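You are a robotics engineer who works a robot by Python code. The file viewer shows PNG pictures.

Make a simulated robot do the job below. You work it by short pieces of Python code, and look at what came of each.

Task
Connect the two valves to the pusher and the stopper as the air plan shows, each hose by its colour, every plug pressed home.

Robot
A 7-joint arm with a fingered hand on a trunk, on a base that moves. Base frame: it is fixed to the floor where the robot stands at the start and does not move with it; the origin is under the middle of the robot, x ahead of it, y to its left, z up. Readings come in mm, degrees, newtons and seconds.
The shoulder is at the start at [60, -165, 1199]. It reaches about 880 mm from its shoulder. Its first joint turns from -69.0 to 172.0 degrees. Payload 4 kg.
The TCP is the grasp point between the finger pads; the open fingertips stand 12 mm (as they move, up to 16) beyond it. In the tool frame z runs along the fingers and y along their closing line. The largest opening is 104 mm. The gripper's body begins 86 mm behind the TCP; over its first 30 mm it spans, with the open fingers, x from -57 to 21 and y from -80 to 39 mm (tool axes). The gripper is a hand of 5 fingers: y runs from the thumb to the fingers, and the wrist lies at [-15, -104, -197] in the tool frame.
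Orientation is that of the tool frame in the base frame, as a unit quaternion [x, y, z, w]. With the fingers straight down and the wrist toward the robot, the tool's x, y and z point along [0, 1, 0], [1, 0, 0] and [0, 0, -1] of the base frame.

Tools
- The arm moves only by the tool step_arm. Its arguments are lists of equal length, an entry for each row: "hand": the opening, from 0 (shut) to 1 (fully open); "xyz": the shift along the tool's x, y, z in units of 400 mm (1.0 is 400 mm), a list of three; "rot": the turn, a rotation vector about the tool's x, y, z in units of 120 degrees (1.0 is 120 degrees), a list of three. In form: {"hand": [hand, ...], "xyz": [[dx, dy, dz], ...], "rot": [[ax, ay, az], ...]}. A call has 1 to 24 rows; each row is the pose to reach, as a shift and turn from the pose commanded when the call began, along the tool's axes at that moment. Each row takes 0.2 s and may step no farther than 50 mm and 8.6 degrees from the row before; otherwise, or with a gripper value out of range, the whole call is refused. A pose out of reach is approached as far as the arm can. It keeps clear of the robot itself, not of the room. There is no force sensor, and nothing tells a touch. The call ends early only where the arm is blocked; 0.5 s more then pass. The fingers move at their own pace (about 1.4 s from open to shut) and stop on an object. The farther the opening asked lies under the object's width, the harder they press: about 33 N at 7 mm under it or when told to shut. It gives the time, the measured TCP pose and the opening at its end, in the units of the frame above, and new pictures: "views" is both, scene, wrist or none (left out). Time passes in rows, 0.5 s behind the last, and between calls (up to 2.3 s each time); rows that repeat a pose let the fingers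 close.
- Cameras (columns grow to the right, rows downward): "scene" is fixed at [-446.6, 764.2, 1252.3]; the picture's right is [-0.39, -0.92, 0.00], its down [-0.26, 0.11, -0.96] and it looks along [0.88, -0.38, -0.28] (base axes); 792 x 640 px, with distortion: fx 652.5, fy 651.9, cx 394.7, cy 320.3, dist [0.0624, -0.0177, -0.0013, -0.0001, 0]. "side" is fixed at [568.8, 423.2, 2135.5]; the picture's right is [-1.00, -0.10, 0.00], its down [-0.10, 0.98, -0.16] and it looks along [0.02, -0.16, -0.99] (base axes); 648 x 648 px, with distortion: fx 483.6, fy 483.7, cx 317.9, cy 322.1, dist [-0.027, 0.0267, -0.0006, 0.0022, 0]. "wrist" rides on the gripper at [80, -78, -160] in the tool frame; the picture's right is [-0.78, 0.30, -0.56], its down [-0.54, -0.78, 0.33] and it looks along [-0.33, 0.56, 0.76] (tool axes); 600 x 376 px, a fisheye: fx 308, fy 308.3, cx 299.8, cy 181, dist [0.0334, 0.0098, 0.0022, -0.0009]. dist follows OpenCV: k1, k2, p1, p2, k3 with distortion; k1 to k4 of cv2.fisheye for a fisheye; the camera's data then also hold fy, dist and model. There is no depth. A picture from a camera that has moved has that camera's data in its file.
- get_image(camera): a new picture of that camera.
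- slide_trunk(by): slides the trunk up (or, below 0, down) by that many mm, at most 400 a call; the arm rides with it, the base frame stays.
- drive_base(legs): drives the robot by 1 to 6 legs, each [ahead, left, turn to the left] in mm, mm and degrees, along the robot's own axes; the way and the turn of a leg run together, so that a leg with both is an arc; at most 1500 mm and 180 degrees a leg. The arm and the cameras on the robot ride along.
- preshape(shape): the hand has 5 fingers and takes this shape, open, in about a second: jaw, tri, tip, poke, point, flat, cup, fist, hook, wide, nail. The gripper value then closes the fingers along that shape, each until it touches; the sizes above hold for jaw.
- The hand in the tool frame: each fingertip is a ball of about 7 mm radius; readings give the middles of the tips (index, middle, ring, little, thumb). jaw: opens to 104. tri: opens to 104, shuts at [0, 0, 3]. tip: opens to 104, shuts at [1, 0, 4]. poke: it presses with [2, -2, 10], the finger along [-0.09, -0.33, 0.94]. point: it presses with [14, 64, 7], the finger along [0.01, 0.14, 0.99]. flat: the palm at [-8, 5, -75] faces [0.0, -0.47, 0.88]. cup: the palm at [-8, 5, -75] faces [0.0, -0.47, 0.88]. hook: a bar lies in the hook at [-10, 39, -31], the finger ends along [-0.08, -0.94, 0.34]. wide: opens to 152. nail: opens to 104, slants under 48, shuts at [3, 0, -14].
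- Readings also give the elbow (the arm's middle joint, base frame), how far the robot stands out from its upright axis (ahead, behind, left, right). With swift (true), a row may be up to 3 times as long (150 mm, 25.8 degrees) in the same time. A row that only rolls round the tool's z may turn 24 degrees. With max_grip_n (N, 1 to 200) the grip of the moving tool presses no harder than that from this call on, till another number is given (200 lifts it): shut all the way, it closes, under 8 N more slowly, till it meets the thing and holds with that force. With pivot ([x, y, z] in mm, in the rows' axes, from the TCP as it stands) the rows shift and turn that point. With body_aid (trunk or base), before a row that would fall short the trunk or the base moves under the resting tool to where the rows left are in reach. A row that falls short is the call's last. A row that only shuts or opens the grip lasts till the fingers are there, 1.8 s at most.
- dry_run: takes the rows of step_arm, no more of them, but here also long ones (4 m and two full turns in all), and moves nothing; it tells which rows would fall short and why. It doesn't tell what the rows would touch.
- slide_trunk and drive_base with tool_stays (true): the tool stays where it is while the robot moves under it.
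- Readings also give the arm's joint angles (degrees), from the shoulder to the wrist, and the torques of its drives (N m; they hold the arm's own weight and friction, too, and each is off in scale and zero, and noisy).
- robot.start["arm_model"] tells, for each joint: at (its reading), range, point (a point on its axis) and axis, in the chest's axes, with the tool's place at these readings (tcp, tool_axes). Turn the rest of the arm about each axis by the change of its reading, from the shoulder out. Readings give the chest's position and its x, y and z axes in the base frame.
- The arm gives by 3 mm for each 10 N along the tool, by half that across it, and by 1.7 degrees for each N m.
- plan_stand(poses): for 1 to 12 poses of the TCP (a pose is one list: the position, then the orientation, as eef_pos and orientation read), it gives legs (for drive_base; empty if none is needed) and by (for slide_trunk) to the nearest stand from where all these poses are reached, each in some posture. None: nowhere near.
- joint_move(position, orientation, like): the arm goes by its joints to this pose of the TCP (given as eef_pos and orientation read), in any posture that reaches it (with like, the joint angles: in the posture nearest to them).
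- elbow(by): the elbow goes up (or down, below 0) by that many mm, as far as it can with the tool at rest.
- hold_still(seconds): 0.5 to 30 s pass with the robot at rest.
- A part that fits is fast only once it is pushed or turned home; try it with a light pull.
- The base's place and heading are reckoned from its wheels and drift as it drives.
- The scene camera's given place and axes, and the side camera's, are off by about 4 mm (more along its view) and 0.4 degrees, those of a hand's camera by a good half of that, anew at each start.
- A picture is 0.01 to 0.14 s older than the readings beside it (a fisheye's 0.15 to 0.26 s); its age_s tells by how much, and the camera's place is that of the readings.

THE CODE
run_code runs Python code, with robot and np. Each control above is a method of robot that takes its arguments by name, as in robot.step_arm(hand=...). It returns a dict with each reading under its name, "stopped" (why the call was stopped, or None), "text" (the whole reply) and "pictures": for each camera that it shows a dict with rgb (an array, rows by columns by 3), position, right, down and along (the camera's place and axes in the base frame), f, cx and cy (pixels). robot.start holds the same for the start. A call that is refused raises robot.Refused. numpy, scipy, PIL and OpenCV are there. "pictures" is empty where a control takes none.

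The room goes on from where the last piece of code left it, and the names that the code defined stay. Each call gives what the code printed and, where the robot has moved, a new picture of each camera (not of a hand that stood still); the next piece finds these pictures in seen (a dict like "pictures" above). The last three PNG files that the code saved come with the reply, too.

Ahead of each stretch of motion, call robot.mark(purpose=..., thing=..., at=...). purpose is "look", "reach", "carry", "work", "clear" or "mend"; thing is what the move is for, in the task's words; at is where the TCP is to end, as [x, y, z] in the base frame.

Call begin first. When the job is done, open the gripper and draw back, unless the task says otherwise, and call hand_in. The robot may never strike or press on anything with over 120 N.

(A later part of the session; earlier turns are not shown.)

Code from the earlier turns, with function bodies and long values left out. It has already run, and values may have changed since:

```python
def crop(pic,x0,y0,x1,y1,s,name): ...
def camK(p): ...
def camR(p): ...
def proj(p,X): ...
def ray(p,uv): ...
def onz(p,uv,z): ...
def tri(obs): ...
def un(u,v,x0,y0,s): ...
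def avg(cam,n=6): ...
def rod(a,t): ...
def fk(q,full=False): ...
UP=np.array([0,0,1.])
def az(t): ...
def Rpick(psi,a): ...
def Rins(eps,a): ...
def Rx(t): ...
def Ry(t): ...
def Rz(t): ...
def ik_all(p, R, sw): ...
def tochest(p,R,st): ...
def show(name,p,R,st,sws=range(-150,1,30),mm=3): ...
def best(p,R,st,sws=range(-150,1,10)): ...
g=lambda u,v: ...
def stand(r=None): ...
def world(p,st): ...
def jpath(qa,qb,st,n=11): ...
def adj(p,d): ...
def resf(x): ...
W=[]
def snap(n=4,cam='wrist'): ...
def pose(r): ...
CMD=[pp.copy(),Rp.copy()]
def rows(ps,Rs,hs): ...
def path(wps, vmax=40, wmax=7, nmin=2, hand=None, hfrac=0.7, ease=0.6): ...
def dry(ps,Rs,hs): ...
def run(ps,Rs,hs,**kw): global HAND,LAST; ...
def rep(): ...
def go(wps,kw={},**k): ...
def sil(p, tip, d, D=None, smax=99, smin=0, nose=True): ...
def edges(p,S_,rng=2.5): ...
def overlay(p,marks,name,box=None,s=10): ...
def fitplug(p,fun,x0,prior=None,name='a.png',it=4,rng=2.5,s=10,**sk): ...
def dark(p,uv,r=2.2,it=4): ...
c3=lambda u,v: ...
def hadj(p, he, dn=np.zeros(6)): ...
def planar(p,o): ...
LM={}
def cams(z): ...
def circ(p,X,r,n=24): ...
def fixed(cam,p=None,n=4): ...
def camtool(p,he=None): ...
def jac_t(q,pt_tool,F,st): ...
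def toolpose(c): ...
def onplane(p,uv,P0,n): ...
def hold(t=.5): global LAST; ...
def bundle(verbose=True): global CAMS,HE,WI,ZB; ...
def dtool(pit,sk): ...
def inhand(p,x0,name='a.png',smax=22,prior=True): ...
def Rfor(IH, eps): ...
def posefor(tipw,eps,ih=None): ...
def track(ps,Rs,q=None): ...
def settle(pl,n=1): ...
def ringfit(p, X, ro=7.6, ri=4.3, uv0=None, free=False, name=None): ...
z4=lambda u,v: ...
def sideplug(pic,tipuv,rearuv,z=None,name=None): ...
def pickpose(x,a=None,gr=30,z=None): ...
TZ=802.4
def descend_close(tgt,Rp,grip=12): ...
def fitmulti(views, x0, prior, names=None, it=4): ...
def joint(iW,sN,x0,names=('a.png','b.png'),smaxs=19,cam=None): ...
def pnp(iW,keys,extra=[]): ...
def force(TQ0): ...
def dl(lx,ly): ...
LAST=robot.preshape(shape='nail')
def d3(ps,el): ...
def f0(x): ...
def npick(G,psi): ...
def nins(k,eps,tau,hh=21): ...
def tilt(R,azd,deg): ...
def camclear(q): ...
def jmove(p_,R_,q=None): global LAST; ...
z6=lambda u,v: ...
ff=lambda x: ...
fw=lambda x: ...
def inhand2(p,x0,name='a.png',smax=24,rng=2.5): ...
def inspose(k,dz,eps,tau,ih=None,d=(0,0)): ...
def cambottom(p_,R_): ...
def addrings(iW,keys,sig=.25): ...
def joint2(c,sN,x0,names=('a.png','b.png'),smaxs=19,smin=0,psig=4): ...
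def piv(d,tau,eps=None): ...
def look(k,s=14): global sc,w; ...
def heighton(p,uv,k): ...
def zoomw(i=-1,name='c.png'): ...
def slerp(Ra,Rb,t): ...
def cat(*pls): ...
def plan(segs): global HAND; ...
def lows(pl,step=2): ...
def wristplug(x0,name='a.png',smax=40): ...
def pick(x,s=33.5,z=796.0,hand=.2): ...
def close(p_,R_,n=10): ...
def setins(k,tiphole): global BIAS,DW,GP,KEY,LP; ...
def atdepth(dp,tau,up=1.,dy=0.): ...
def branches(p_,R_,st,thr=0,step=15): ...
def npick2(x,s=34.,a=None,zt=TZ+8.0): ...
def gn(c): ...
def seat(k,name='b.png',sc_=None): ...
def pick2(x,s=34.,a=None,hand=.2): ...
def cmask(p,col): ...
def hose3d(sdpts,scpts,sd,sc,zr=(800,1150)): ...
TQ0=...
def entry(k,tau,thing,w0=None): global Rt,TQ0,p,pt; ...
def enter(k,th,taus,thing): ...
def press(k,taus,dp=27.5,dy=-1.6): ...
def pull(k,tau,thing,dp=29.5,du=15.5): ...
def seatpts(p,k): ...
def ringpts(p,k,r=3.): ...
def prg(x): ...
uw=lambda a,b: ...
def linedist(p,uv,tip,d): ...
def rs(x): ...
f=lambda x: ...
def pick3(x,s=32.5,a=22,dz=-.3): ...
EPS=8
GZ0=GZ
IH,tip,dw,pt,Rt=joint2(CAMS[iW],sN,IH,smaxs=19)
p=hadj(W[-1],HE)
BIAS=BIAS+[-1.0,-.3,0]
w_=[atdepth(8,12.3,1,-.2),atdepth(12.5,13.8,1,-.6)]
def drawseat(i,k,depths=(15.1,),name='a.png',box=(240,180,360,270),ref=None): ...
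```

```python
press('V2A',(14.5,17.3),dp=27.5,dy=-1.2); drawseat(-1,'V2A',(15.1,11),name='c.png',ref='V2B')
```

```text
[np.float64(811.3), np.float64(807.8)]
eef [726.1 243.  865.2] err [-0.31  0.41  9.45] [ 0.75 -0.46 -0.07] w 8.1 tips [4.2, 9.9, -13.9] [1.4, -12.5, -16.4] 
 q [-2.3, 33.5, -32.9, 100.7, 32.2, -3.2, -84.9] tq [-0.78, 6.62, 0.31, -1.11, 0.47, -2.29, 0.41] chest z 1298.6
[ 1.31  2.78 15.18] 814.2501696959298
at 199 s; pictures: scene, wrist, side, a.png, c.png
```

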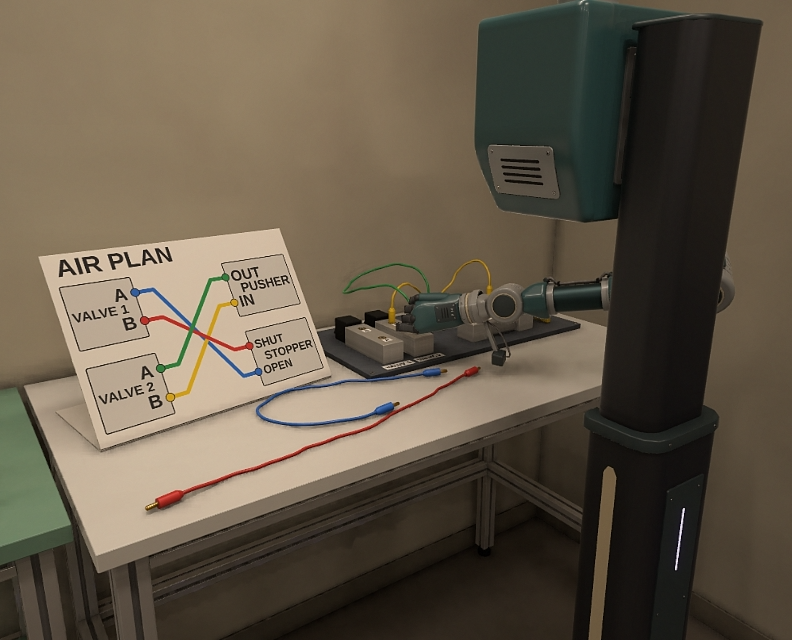

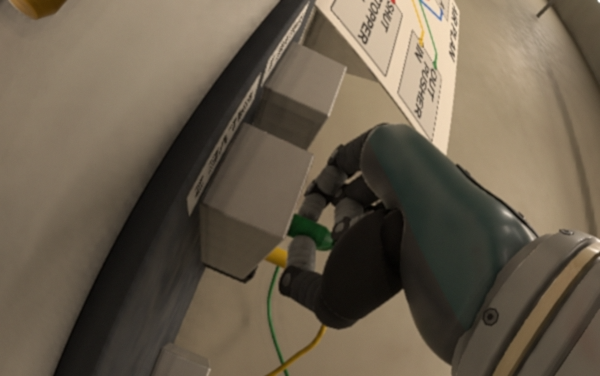

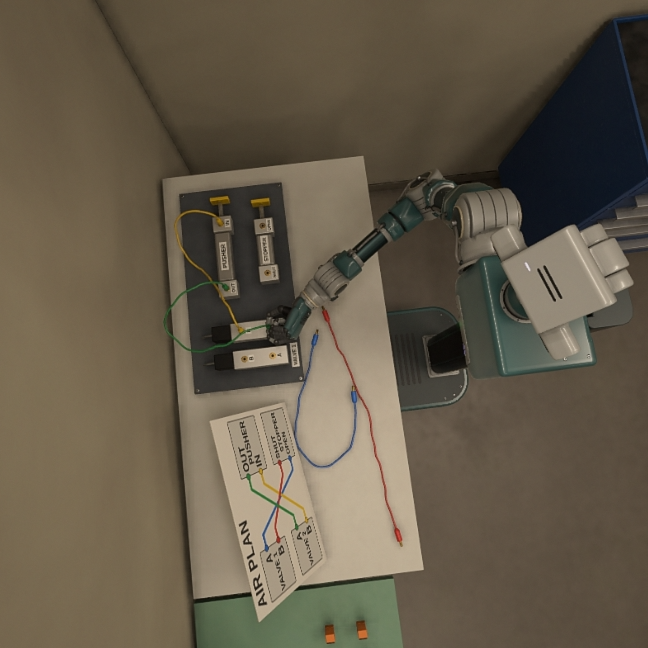

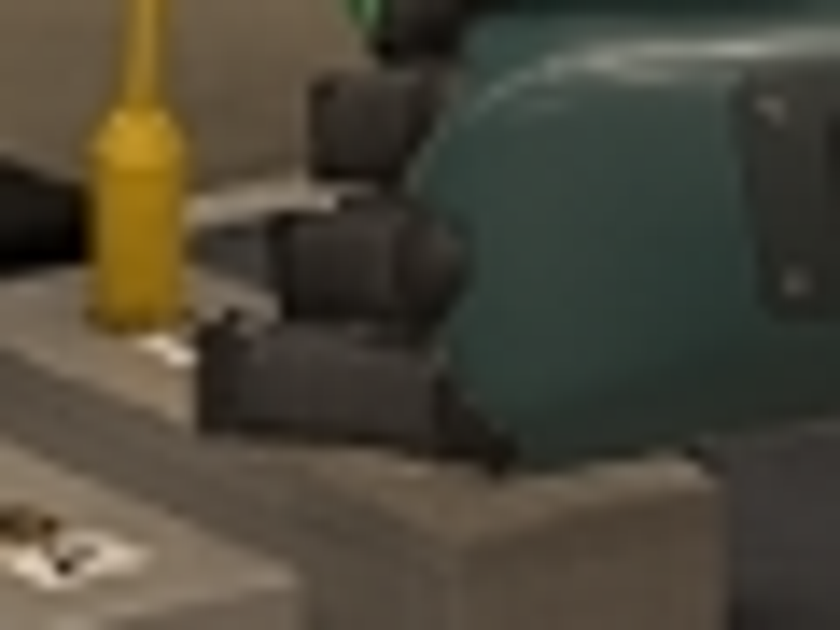

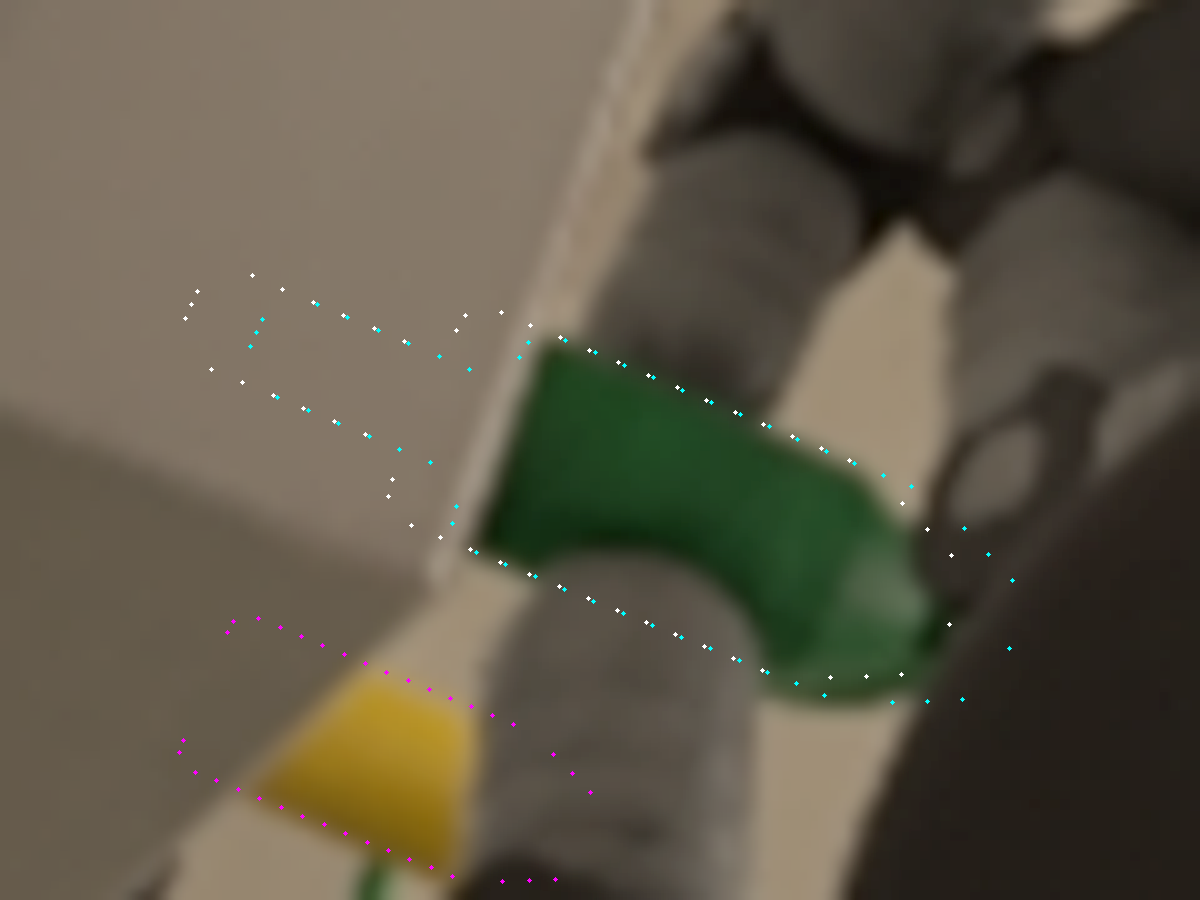

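```python
robot.mark(purpose='work',thing='light pull on the green plug in valve 2 A',at=atdepth(15,17.3)[0].round().tolist())
run(*settle(path([atdepth(14,17.3,1,-.5)],vmax=4,ease=.5),2),max_grip_n=19)
print(force(TQ0)); snap(); drawseat(-1,'V2A',(15.1,11),name='c.png',ref='V2B')
sd=fixed('side',n=6); crop(sd,150,190,430,560,3.2,'b.png')
rR=sideplug(sd,un(340,128,280,290,8),un(388,258,280,290,8),name='a.png')
```

```text
eef [727.2 242.9 868.5] err [ 0.91 -0.58 -0.75] [-0.07  0.31 -0.2 ] w 7.4 tips [4.2, 9.9, -13.9] [3.0, -12.9, -14.6] 
 q [-3.1, 33.3, -31.8, 102.4, 31.5, -5.4, -84.7] tq [7.18, 3.71, 4.91, 8.65, -0.06, 1.85, -0.06] chest z 1299.7
[ 3.19  1.75 -4.75]
fit rms px 0.2 n 54 / 54
[575.89 158.91 809.  ] -64.93034492990635 [576.7  158.72 -64.05]
at 200 s; pictures: scene, wrist, side, c.png, b.png, a.png
```

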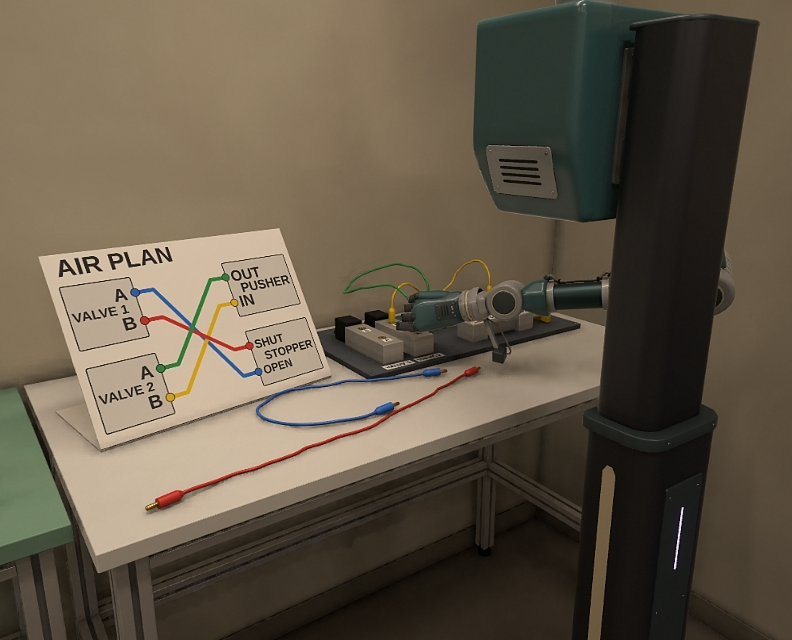

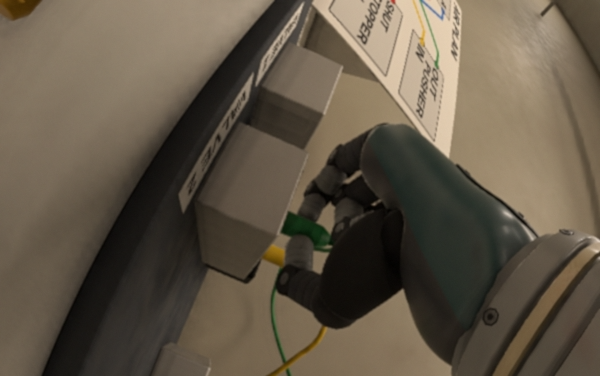

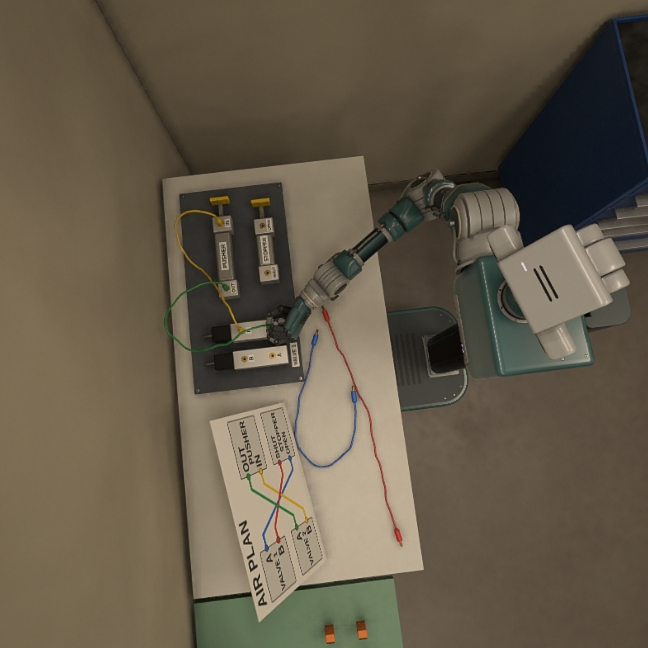

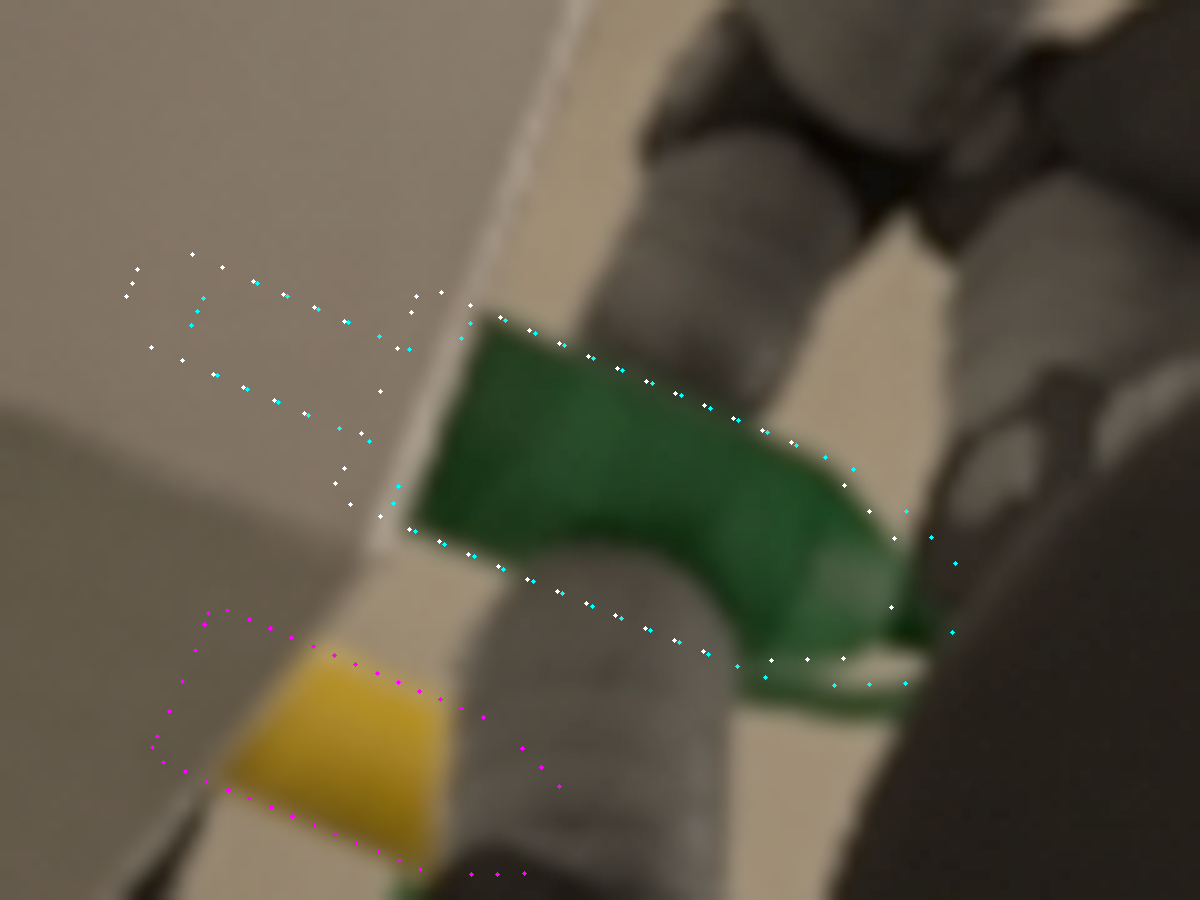

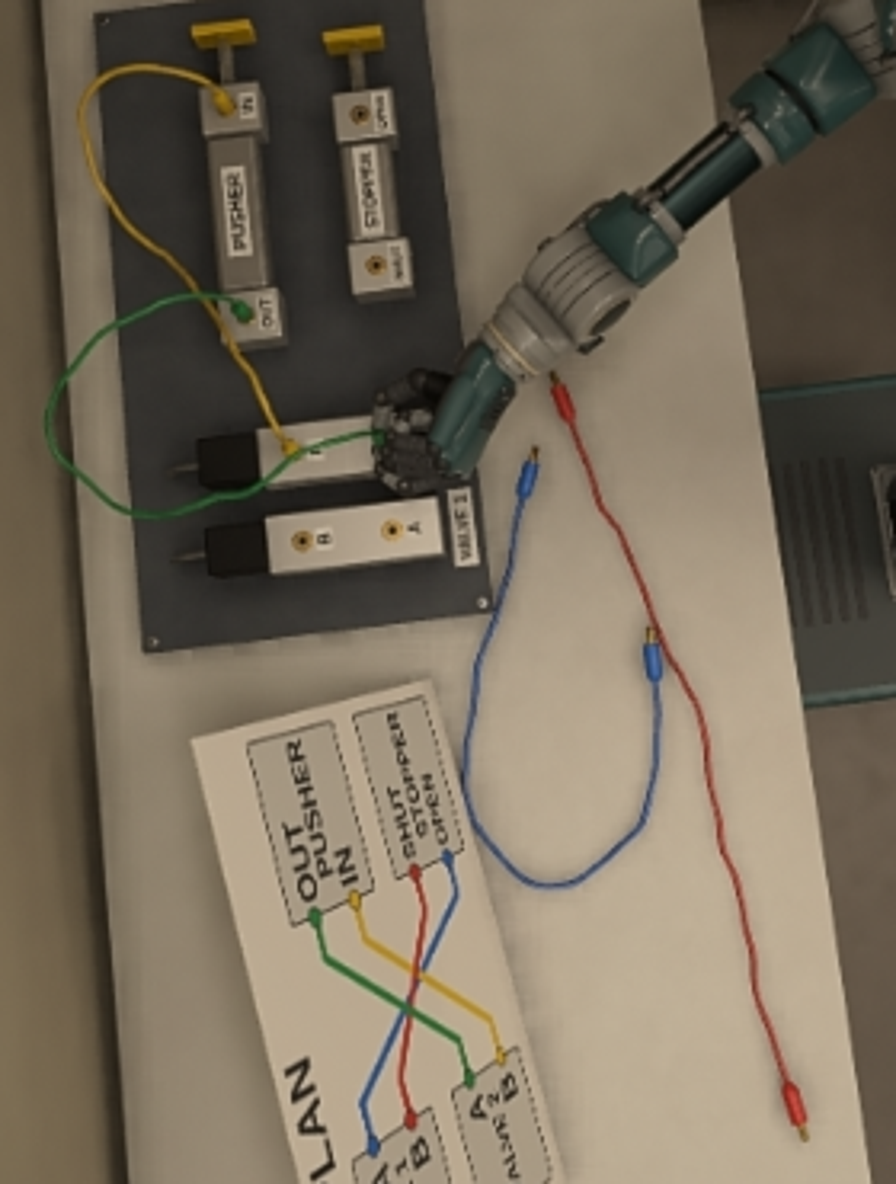

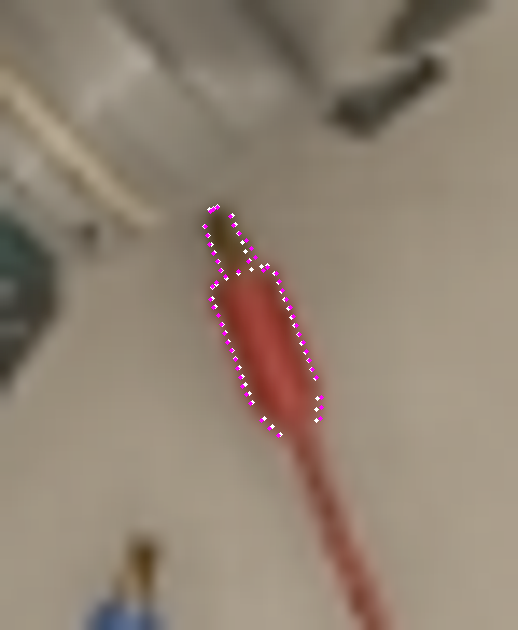

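```python
pG,Rg=npick2(rR,s=33); print(pG); branches(pG,Rg,stand(),8)
p0=CMD[0]+[0,0,-1]; R0=CMD[1].copy(); e=az(EPS)
wps=[(p0-45*e+[0,0,24],Rins(EPS,24)),(np.array([640,205,915.]),slerp(R0,Rg,.35)),(np.array([585,190,890.]),slerp(R0,Rg,.8)),(pG+[0,0,42],Rg)]
pl=settle(plan([(wps[:1],dict(vmax=20,ease=.5)),(wps[1:]+[(pG,Rg)],dict(vmax=42,wmax=7,ease=.5))]),1)
print(len(pl[0])); lows(pl,3); print(dry(*pl))
```

```text
[561.95 187.91 795.79]
L 507
   -120 [  78.   16. -133.   87.  108.  -73. -126.] 14.3
   -120 [  78.   16. -133.   87.  -72.   73.   54.] 14.3
   -105 [  70.   22. -119.   87.   97.  -83. -124.] 28.3
   -105 [  70.   22. -119.   87.  -83.   83.   56.] 28.3
   -90 [  59.   25. -103.   87.   86.  -94. -124.] 21.5
   -90 [  59.   25. -103.   87.  -94.   94.   56.] 21.5
   -75 [  48.   26.  -87.   87.   75. -104. -125.] 11.1
   -75 [  48.   26.  -87.   87. -105.  104.   55.] 11.1
24
tcp [682. 237. 892.] low [641. 163. 889.] cam [516. 135. 884.] 868
tcp [668. 224. 904.] low [599. 269. 896.] cam [523.  95. 922.] 906
tcp [648. 209. 914.] low [569. 232. 904.] cam [544.  55. 974.] 958
tcp [625. 199. 913.] low [601. 207. 906.] cam [ 577.   46. 1024.] 1011
tcp [601. 193. 902.] low [576. 192. 898.] cam [ 614.   73. 1055.] 1047
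tcp [579. 189. 884.] low [555. 181. 884.] cam [ 640.  123. 1057.] 1048
tcp [562. 188. 843.] low [540. 175. 848.] cam [ 651.  174. 1016.] 1005
tcp [562. 188. 796.] low [585. 197. 801.] cam [653. 179. 968.] 957
every row is in reach
fingertips at the last pose, as now bent (base frame): [[554.0, 182.0, 810.0], [555.0, 207.0, 852.0], [550.0, 224.0, 855.0], [546.0, 235.0, 858.0], [574.0, 193.0, 811.0]]
at 200 s; pictures: scene, wrist, side
```

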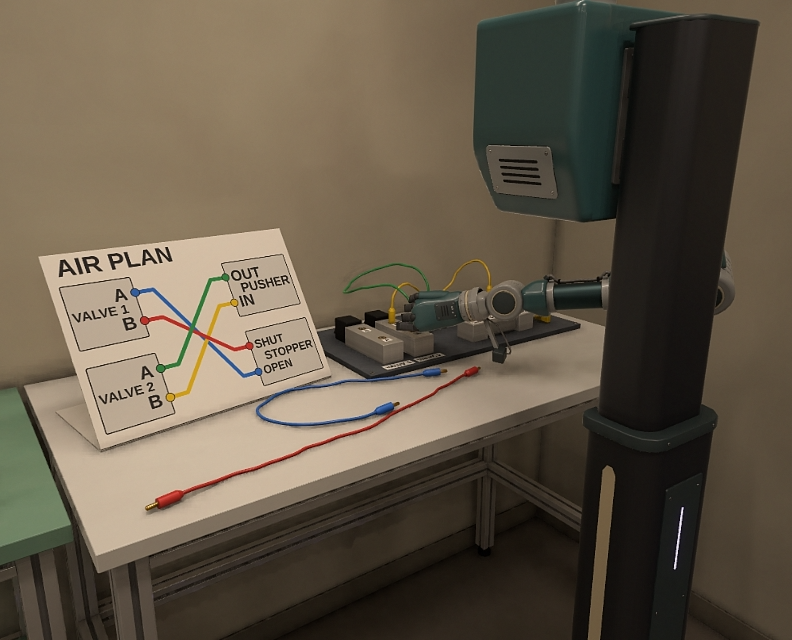

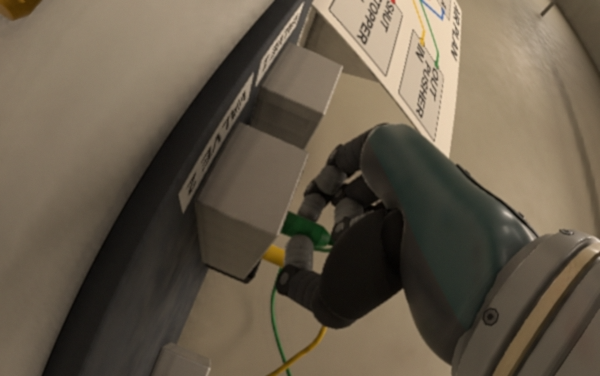

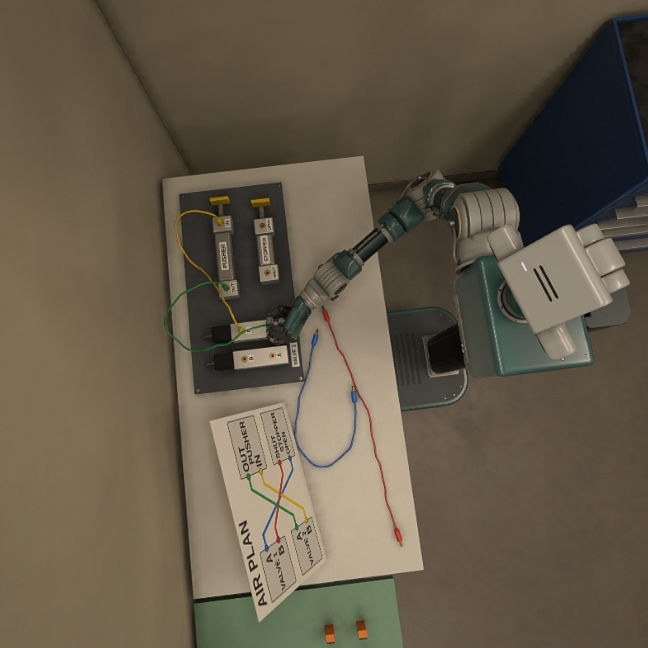

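```python
wps[1]=(np.array([630,203,915.]),wps[1][1])
robot.mark(purpose='clear',thing='green plug in valve 2 A',at=wps[0][0].round().tolist())
run(*plan([([(p0,R0)],dict(nmin=2,hand=.22,hfrac=.5)),(wps[:1],dict(vmax=20,ease=.5))]))
robot.mark(purpose='reach',thing='first plug of the red hose',at=pG.round().tolist())
run(*settle(path(wps[1:],vmax=42,wmax=7,ease=.4),1),max_grip_n=10)
seat('V2A'); w=snap(); x=wristplug(rR)
```

```text
eef [680.9 234.1 893.2] err [-0.82 -3.11  0.95] [0.12 0.06 0.01] w 23.8 tips [2.7, 19.1, -13.4] [2.2, -19.9, -14.0] 
 q [-11.6, 33.0, -24.3, 115.1, 31.6, -18.2, -83.2] tq [5.15, 4.15, 3.56, 6.82, 0.05, 1.11, 0.02] chest z 1298.9
eef [561.8 186.9 837.6] err [-0.15 -1.01 -0.19] [ 0.19 -0.09  0.01] w 23.8 tips [2.7, 19.1, -13.4] [2.2, -19.9, -14.0] 
 q [54.6, 29.0, -90.6, 94.3, 81.9, -104.5, -120.4] tq [13.54, 1.5, 6.31, 3.46, 0.46, -0.49, 0.02] chest z 1297.7
fit rms px 0.32 n 45 / 45
[576.7  158.72 -64.05] -> [575.58 158.46 -64.55]
at 206 s; pictures: scene, wrist, side, b.png, a.png
```

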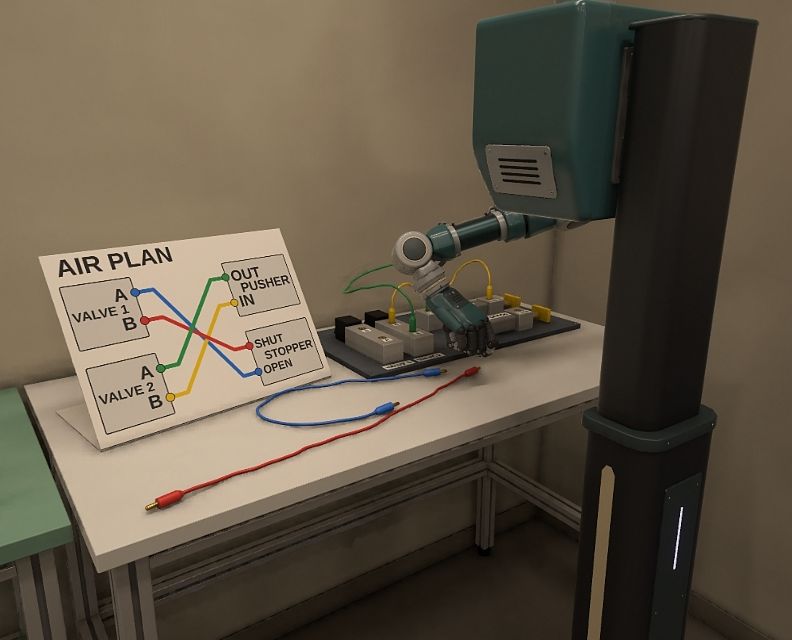

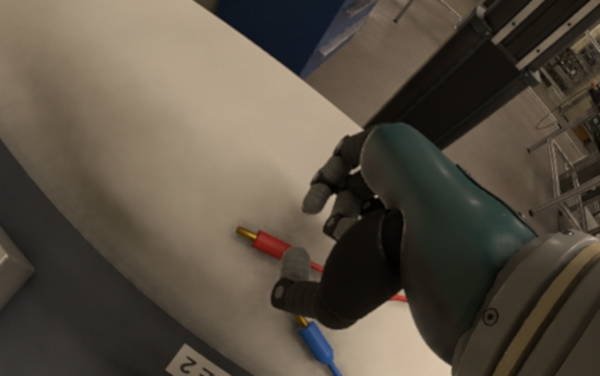

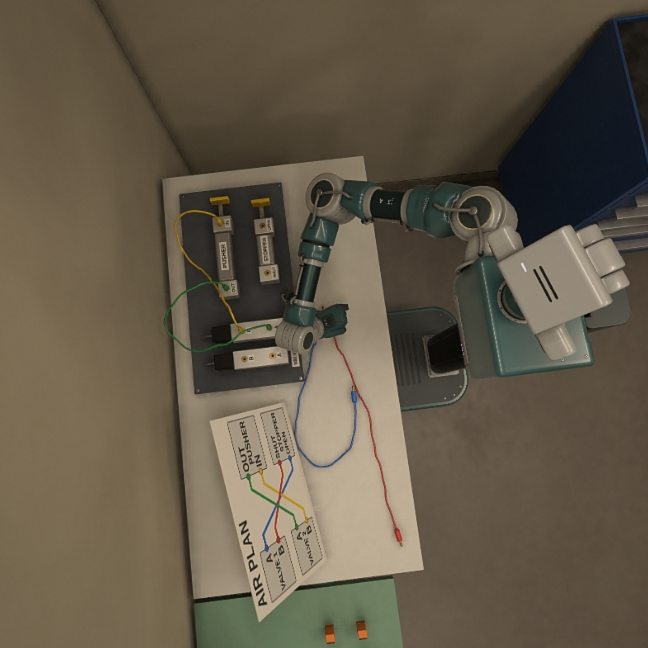

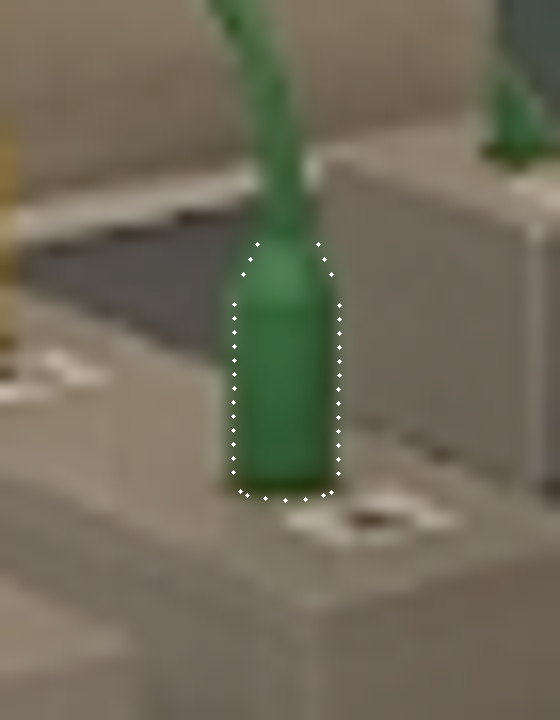

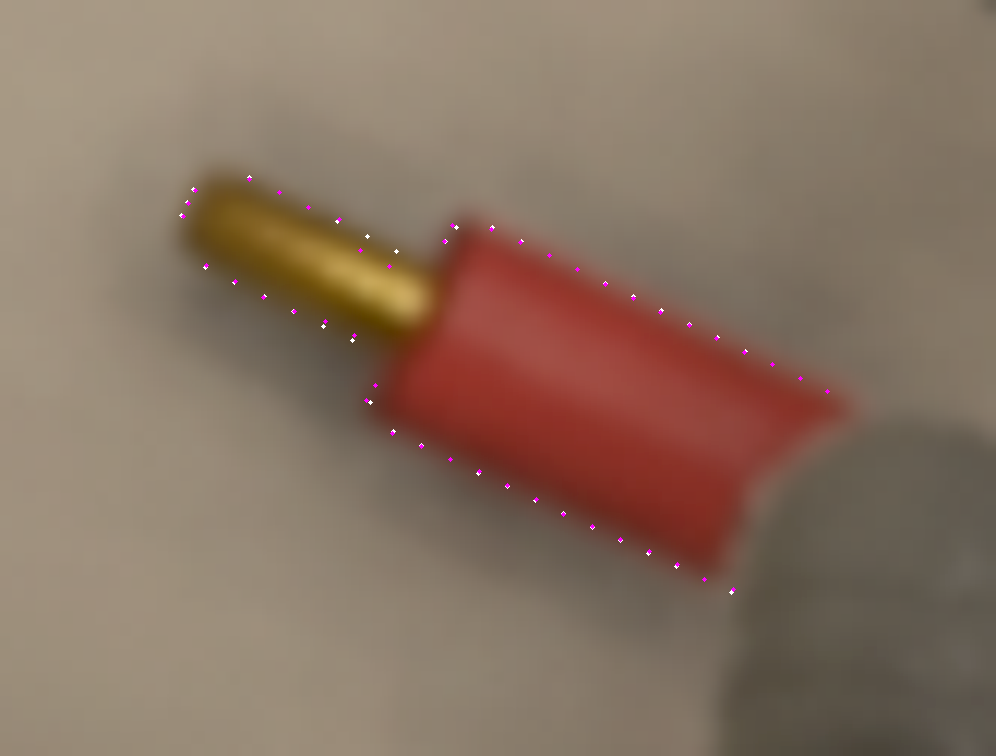

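```python
def pick2(x,s=33.,a=None,hand=.2,zt=TZ+6.6):
    p_,R_=npick2(x,s,a,zt); tq=np.array(LAST['joint torques'])
    run(*settle(path([(p_+[0,0,14],R_),(p_,R_)],vmax=12,hand=hand,ease=.8),1)); print('force',force(tq)); return p_,R_
pk,Rk=pick2(x); w=snap(); crop(w,220,160,380,300,5,'b.png')
close(pk,Rk); w=snap(); crop(w,220,160,380,300,5,'c.png'); IH=inhand2(W[-1],[35,-1.3,-7,11,0],name='a.png',smax=26)
```

```text
eef [561.5 187.7 793.7] err [ 0.42 -0.08 -0.69] [ 0.02 -0.    0.08] w 19.8 tips [3.0, 18.3, -12.5] [2.0, -18.1, -14.5] 
 q [53.6, 26.6, -94.9, 87.4, 80.7, -99.0, -123.7] tq [13.46, 0.75, 5.99, 2.98, 0.44, -0.56, -0.04] chest z 1297.8
force [0.05 0.25 0.34]
eef [561.6 187.  793.9] err [ 0.52 -0.78  0.11] [ 0.05 -0.16  0.09] w 8.1 tips [2.5, 9.7, -14.2] [3.2, -12.8, -15.6] 
 q [53.5, 26.7, -94.9, 87.6, 80.7, -98.9, -123.7] tq [14.02, 0.53, 5.95, 3.17, 0.49, -0.62, -0.02] chest z 1297.8
fit rms px 0.13 n 30 / 31
in hand [33.25 -1.03 -3.59 14.59 -1.57] at the tips [  2.8   -0.17 -11.51]
at 209 s; pictures: scene, wrist, side, b.png, c.png, a.png
```

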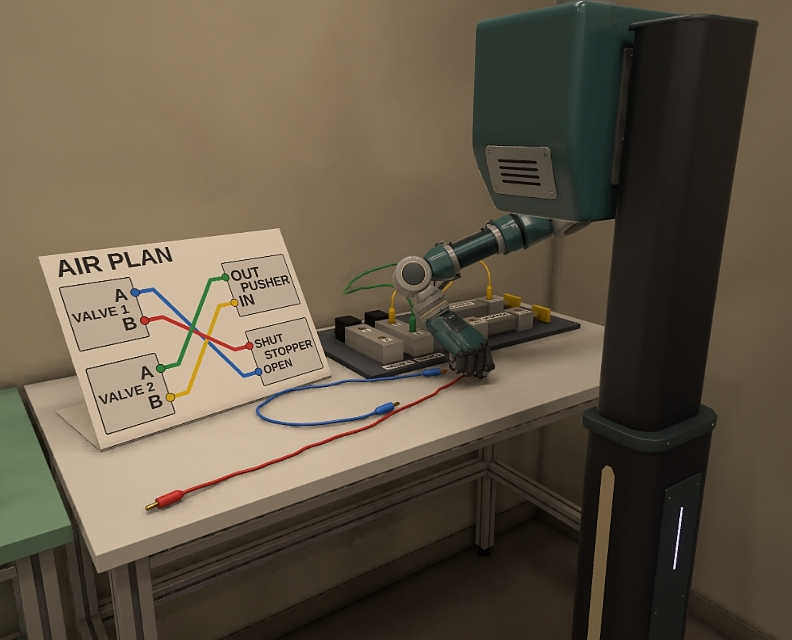

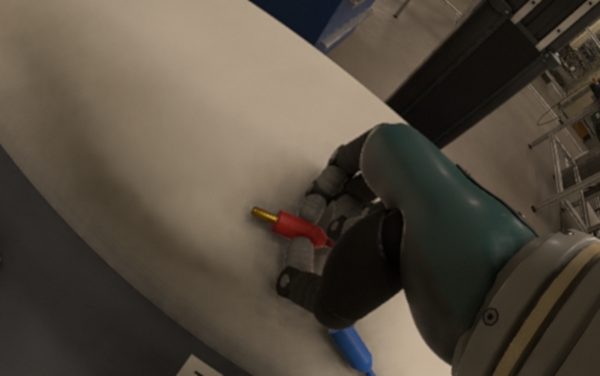

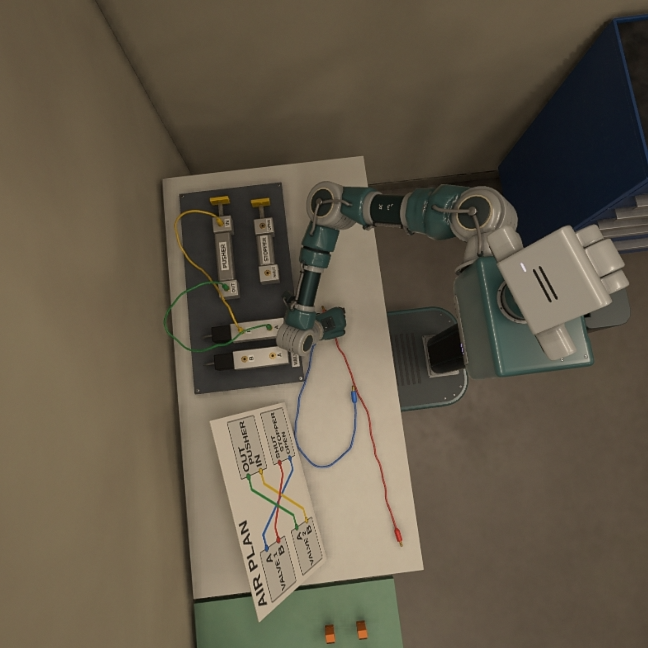

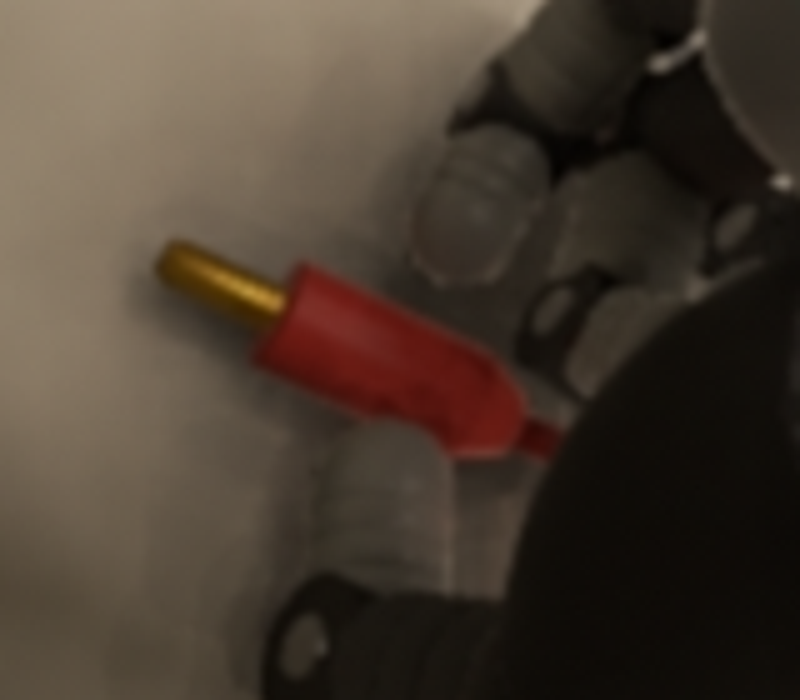

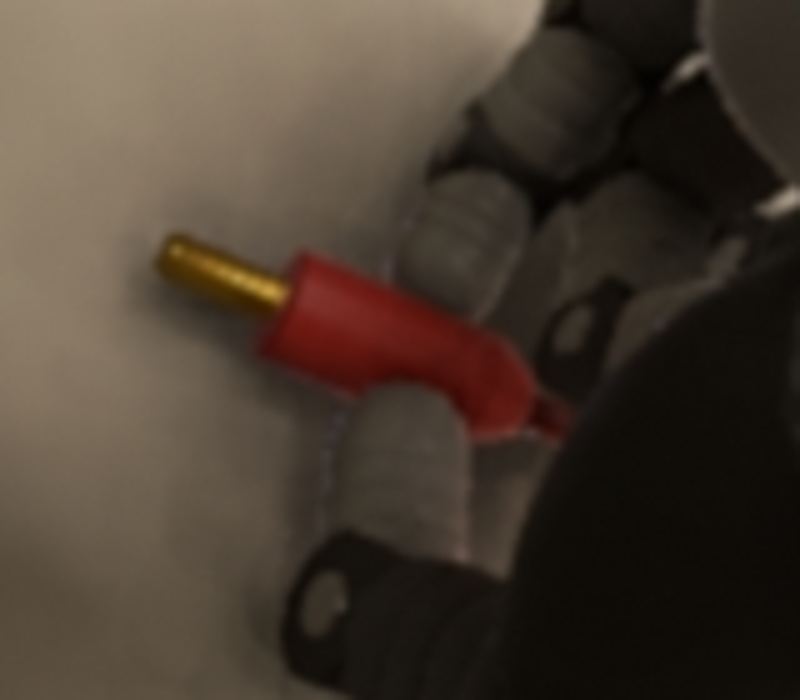

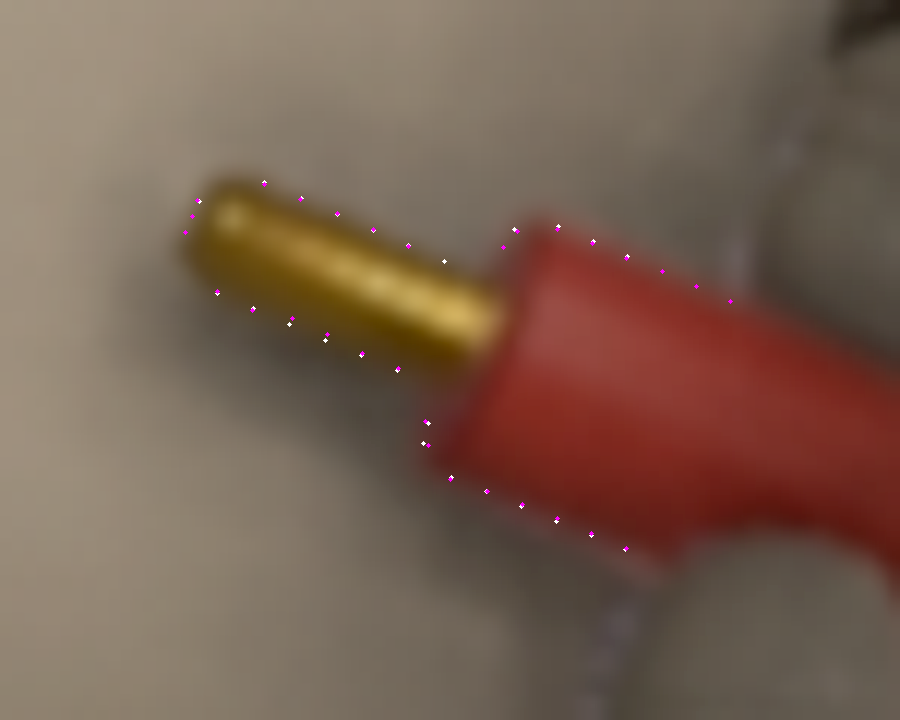

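```python
for eps in (-18,-8,2,12):
  p_,R_=inspose('SHUT',2,eps,13); print(eps,(p_+R_@[84,-85,-170]).round(),round(cambottom(p_,R_))); 
  pc,Rc=tochest(p_,R_,stand())
  for sw in (-80,-60,-45,-30):
    print('   ',sw,[(q[4:].round().tolist(),round(m)) for q,m,el in ik_all(pc,Rc,sw) if abs(q[1])<90])
EPS=-14; e=az(EPS)
ph,Rh=inspose('SHUT',36,EPS,24)
R0=CMD[1].copy(); p0=CMD[0].copy()
wps=[(p0+[1,-2,28],R0),(np.array([590,90,870.]),slerp(R0,Rh,.12)),(np.array([630,-45,915.]),slerp(R0,Rh,.42)),(np.array([715,10,950.]),slerp(R0,Rh,.78)),(ph,Rh)]
pl=settle(plan([(wps[:1],dict(vmax=11,ease=.2)),(wps[1:],dict(vmax=38,wmax=7.2,ease=.35))]),1); t=dry(*pl); print(len(pl[0]),t); lows(pl,3)
```

```text
-18 [542.  63. 843.] 823
    -80 [([-67.0, -37.0, 32.0], 37), ([113.0, 37.0, -148.0], 24)]
    -60 [([-67.0, -22.0, 19.0], 37), ([113.0, 22.0, -161.0], 11)]
    -45 [([-54.0, -11.0, -3.0], 37), ([126.0, 11.0, 177.0], -5)]
    -30 [([25.0, -7.0, -91.0], 37), ([-155.0, 7.0, 89.0], 9)]
-8 [550.  30. 843.] 823
    -80 [([-85.0, -21.0, 47.0], 39), ([95.0, 21.0, -133.0], 39)]
    -60 [([-101.0, -5.0, 51.0], 39), ([79.0, 5.0, -129.0], 39)]
    -45 [([95.0, -8.0, -153.0], 19), ([-85.0, 8.0, 27.0], 39)]
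    -30 [([86.0, -20.0, -153.0], 19), ([-94.0, 20.0, 27.0], 39)]
2 [563.  -1. 843.] 823
    -80 [([-140.0, -13.0, 99.0], 24), ([40.0, 13.0, -81.0], 43)]
    -60 [([135.0, -14.0, 174.0], -2), ([-45.0, 14.0, -6.0], 43)]
    -45 [([107.0, -24.0, -167.0], 5), ([-73.0, 24.0, 13.0], 43)]
    -30 [([94.0, -36.0, -162.0], 10), ([-86.0, 36.0, 18.0], 39)]
12 [581. -29. 843.] 823
    -80 [([171.0, -21.0, 147.0], -7), ([-9.0, 21.0, -33.0], 47)]
    -60 [([129.0, -29.0, 179.0], -7), ([-51.0, 29.0, -1.0], 47)]
    -45 [([110.0, -39.0, -171.0], 1), ([-70.0, 39.0, 9.0], 47)]
    -30 [([98.0, -50.0, -167.0], 5), ([-82.0, 50.0, 13.0], 40)]
25 would fall short: row 11 (row 11: the arm can't take that pose from this posture; short by 31.0 mm and 13.0 degrees; another posture of the arm reaches the last pose; with body_aid the robot looks for a place from which the rows are in reach)
fingertips at the last pose, as now bent (base frame): [[739.0, 99.0, 920.0], [703.0, 93.0, 949.0], [703.0, 90.0, 966.0], [701.0, 90.0, 978.0], [733.0, 77.0, 921.0]]
tcp [561. 187. 803.] low [585. 196. 808.] cam [652. 177. 975.] 964
tcp [569. 162. 835.] low [547. 150. 839.] cam [ 654.  142. 1009.] 999
tcp [592.  83. 873.] low [567.  76. 873.] cam [ 651.   25. 1050.] 1041
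tcp [612.  -7. 898.] low [586.  -7. 894.] cam [ 620. -108. 1065.] 1058
tcp [637. -44. 920.] low [614. -35. 912.] cam [ 582. -171. 1057.] 1046
tcp [679. -22. 941.] low [603.  10. 933.] cam [ 563. -147. 1036.] 1022
tcp [717.  12. 950.] low [656.  67. 939.] cam [555. -85. 999.] 982
tcp [740.  56. 934.] low [696. 126. 926.] cam [554.  -1. 944.] 927
tcp [750.  86. 917.] low [684.  32. 914.] cam [558.  54. 909.] 893
at 209 s; pictures: scene, wrist, side
```

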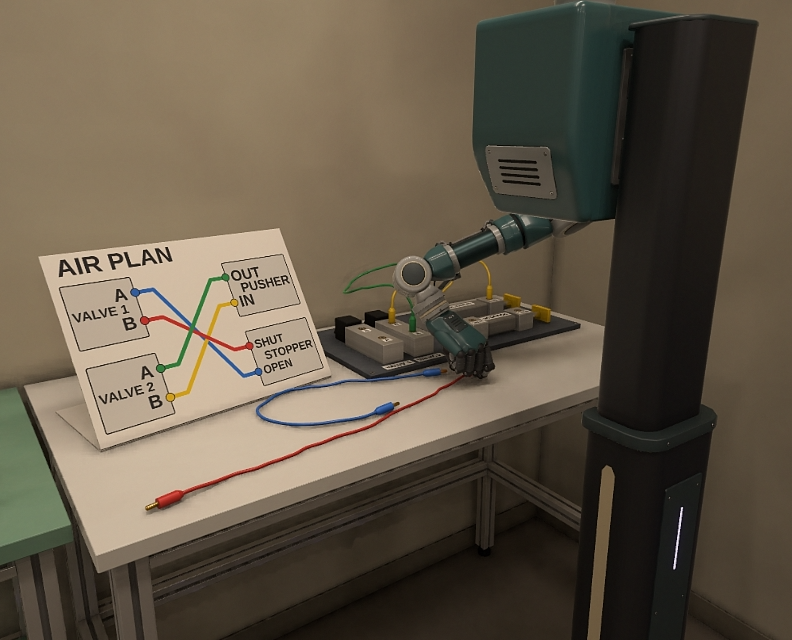

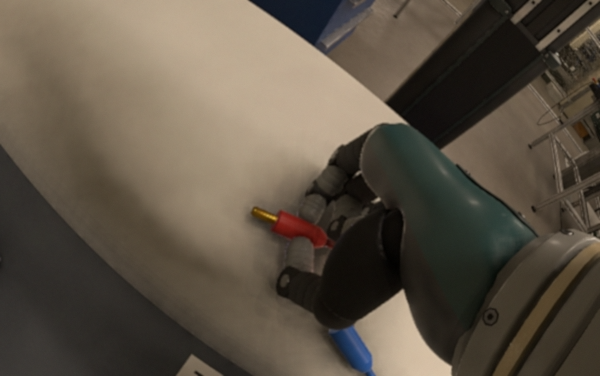

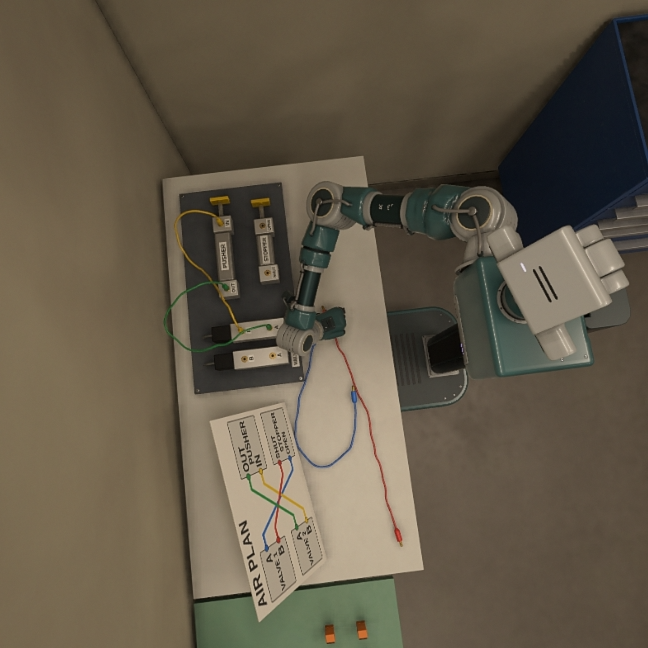

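```python
def dryq(pl):
    t=dry(*pl); return t.startswith('every'),t[:110]
for EPS in (-20,-14):
  ph,Rh=inspose('SHUT',36,EPS,24); pe,Re=inspose('SHUT',2,EPS,13)
  for nm,(Ra,Rb,Rc_) in dict(A=(Rins(95,98),Rins(30,80),Rins(-22,50)),B=(Rins(100,98),Rins(50,80),Rins(-10,52))).items():
    wps=[(p0+[1,-2,28],R0),(np.array([590,90,870.]),Ra),(np.array([630,-45,915.]),Rb),(np.array([715,15,945.]),Rc_),(ph,Rh)]
    pl=plan([(wps[:1],dict(vmax=11,ease=.2)),(wps[1:],dict(vmax=38,wmax=7.2,ease=.3))])
    print(EPS,nm,len(pl[0]),dryq(pl),dryq(cat(pl,(pe[None],Re[None],np.array([0.])))))
```

```text
-20 A 28 (True, 'every row is in reach\nfingertips at the last pose, as now bent (base frame): [[740.0, 98.0, 920.0], [704.0, 96') (True, 'every row is in reach\nfingertips at the last pose, as now bent (base frame): [[734.0, 100.0, 886.0], [694.0, 1')
-20 B 27 (True, 'every row is in reach\nfingertips at the last pose, as now bent (base frame): [[740.0, 98.0, 920.0], [704.0, 96') (True, 'every row is in reach\nfingertips at the last pose, as now bent (base frame): [[734.0, 100.0, 886.0], [694.0, 1')
-14 A 28 (True, 'every row is in reach\nfingertips at the last pose, as now bent (base frame): [[739.0, 99.0, 920.0], [703.0, 93') (True, 'every row is in reach\nfingertips at the last pose, as now bent (base frame): [[733.0, 100.0, 886.0], [693.0, 9')
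-14 B 27 (True, 'every row is in reach\nfingertips at the last pose, as now bent (base frame): [[739.0, 99.0, 920.0], [703.0, 93') (True, 'every row is in reach\nfingertips at the last pose, as now bent (base frame): [[733.0, 100.0, 886.0], [693.0, 9')
at 209 s; pictures: scene, wrist, side
```

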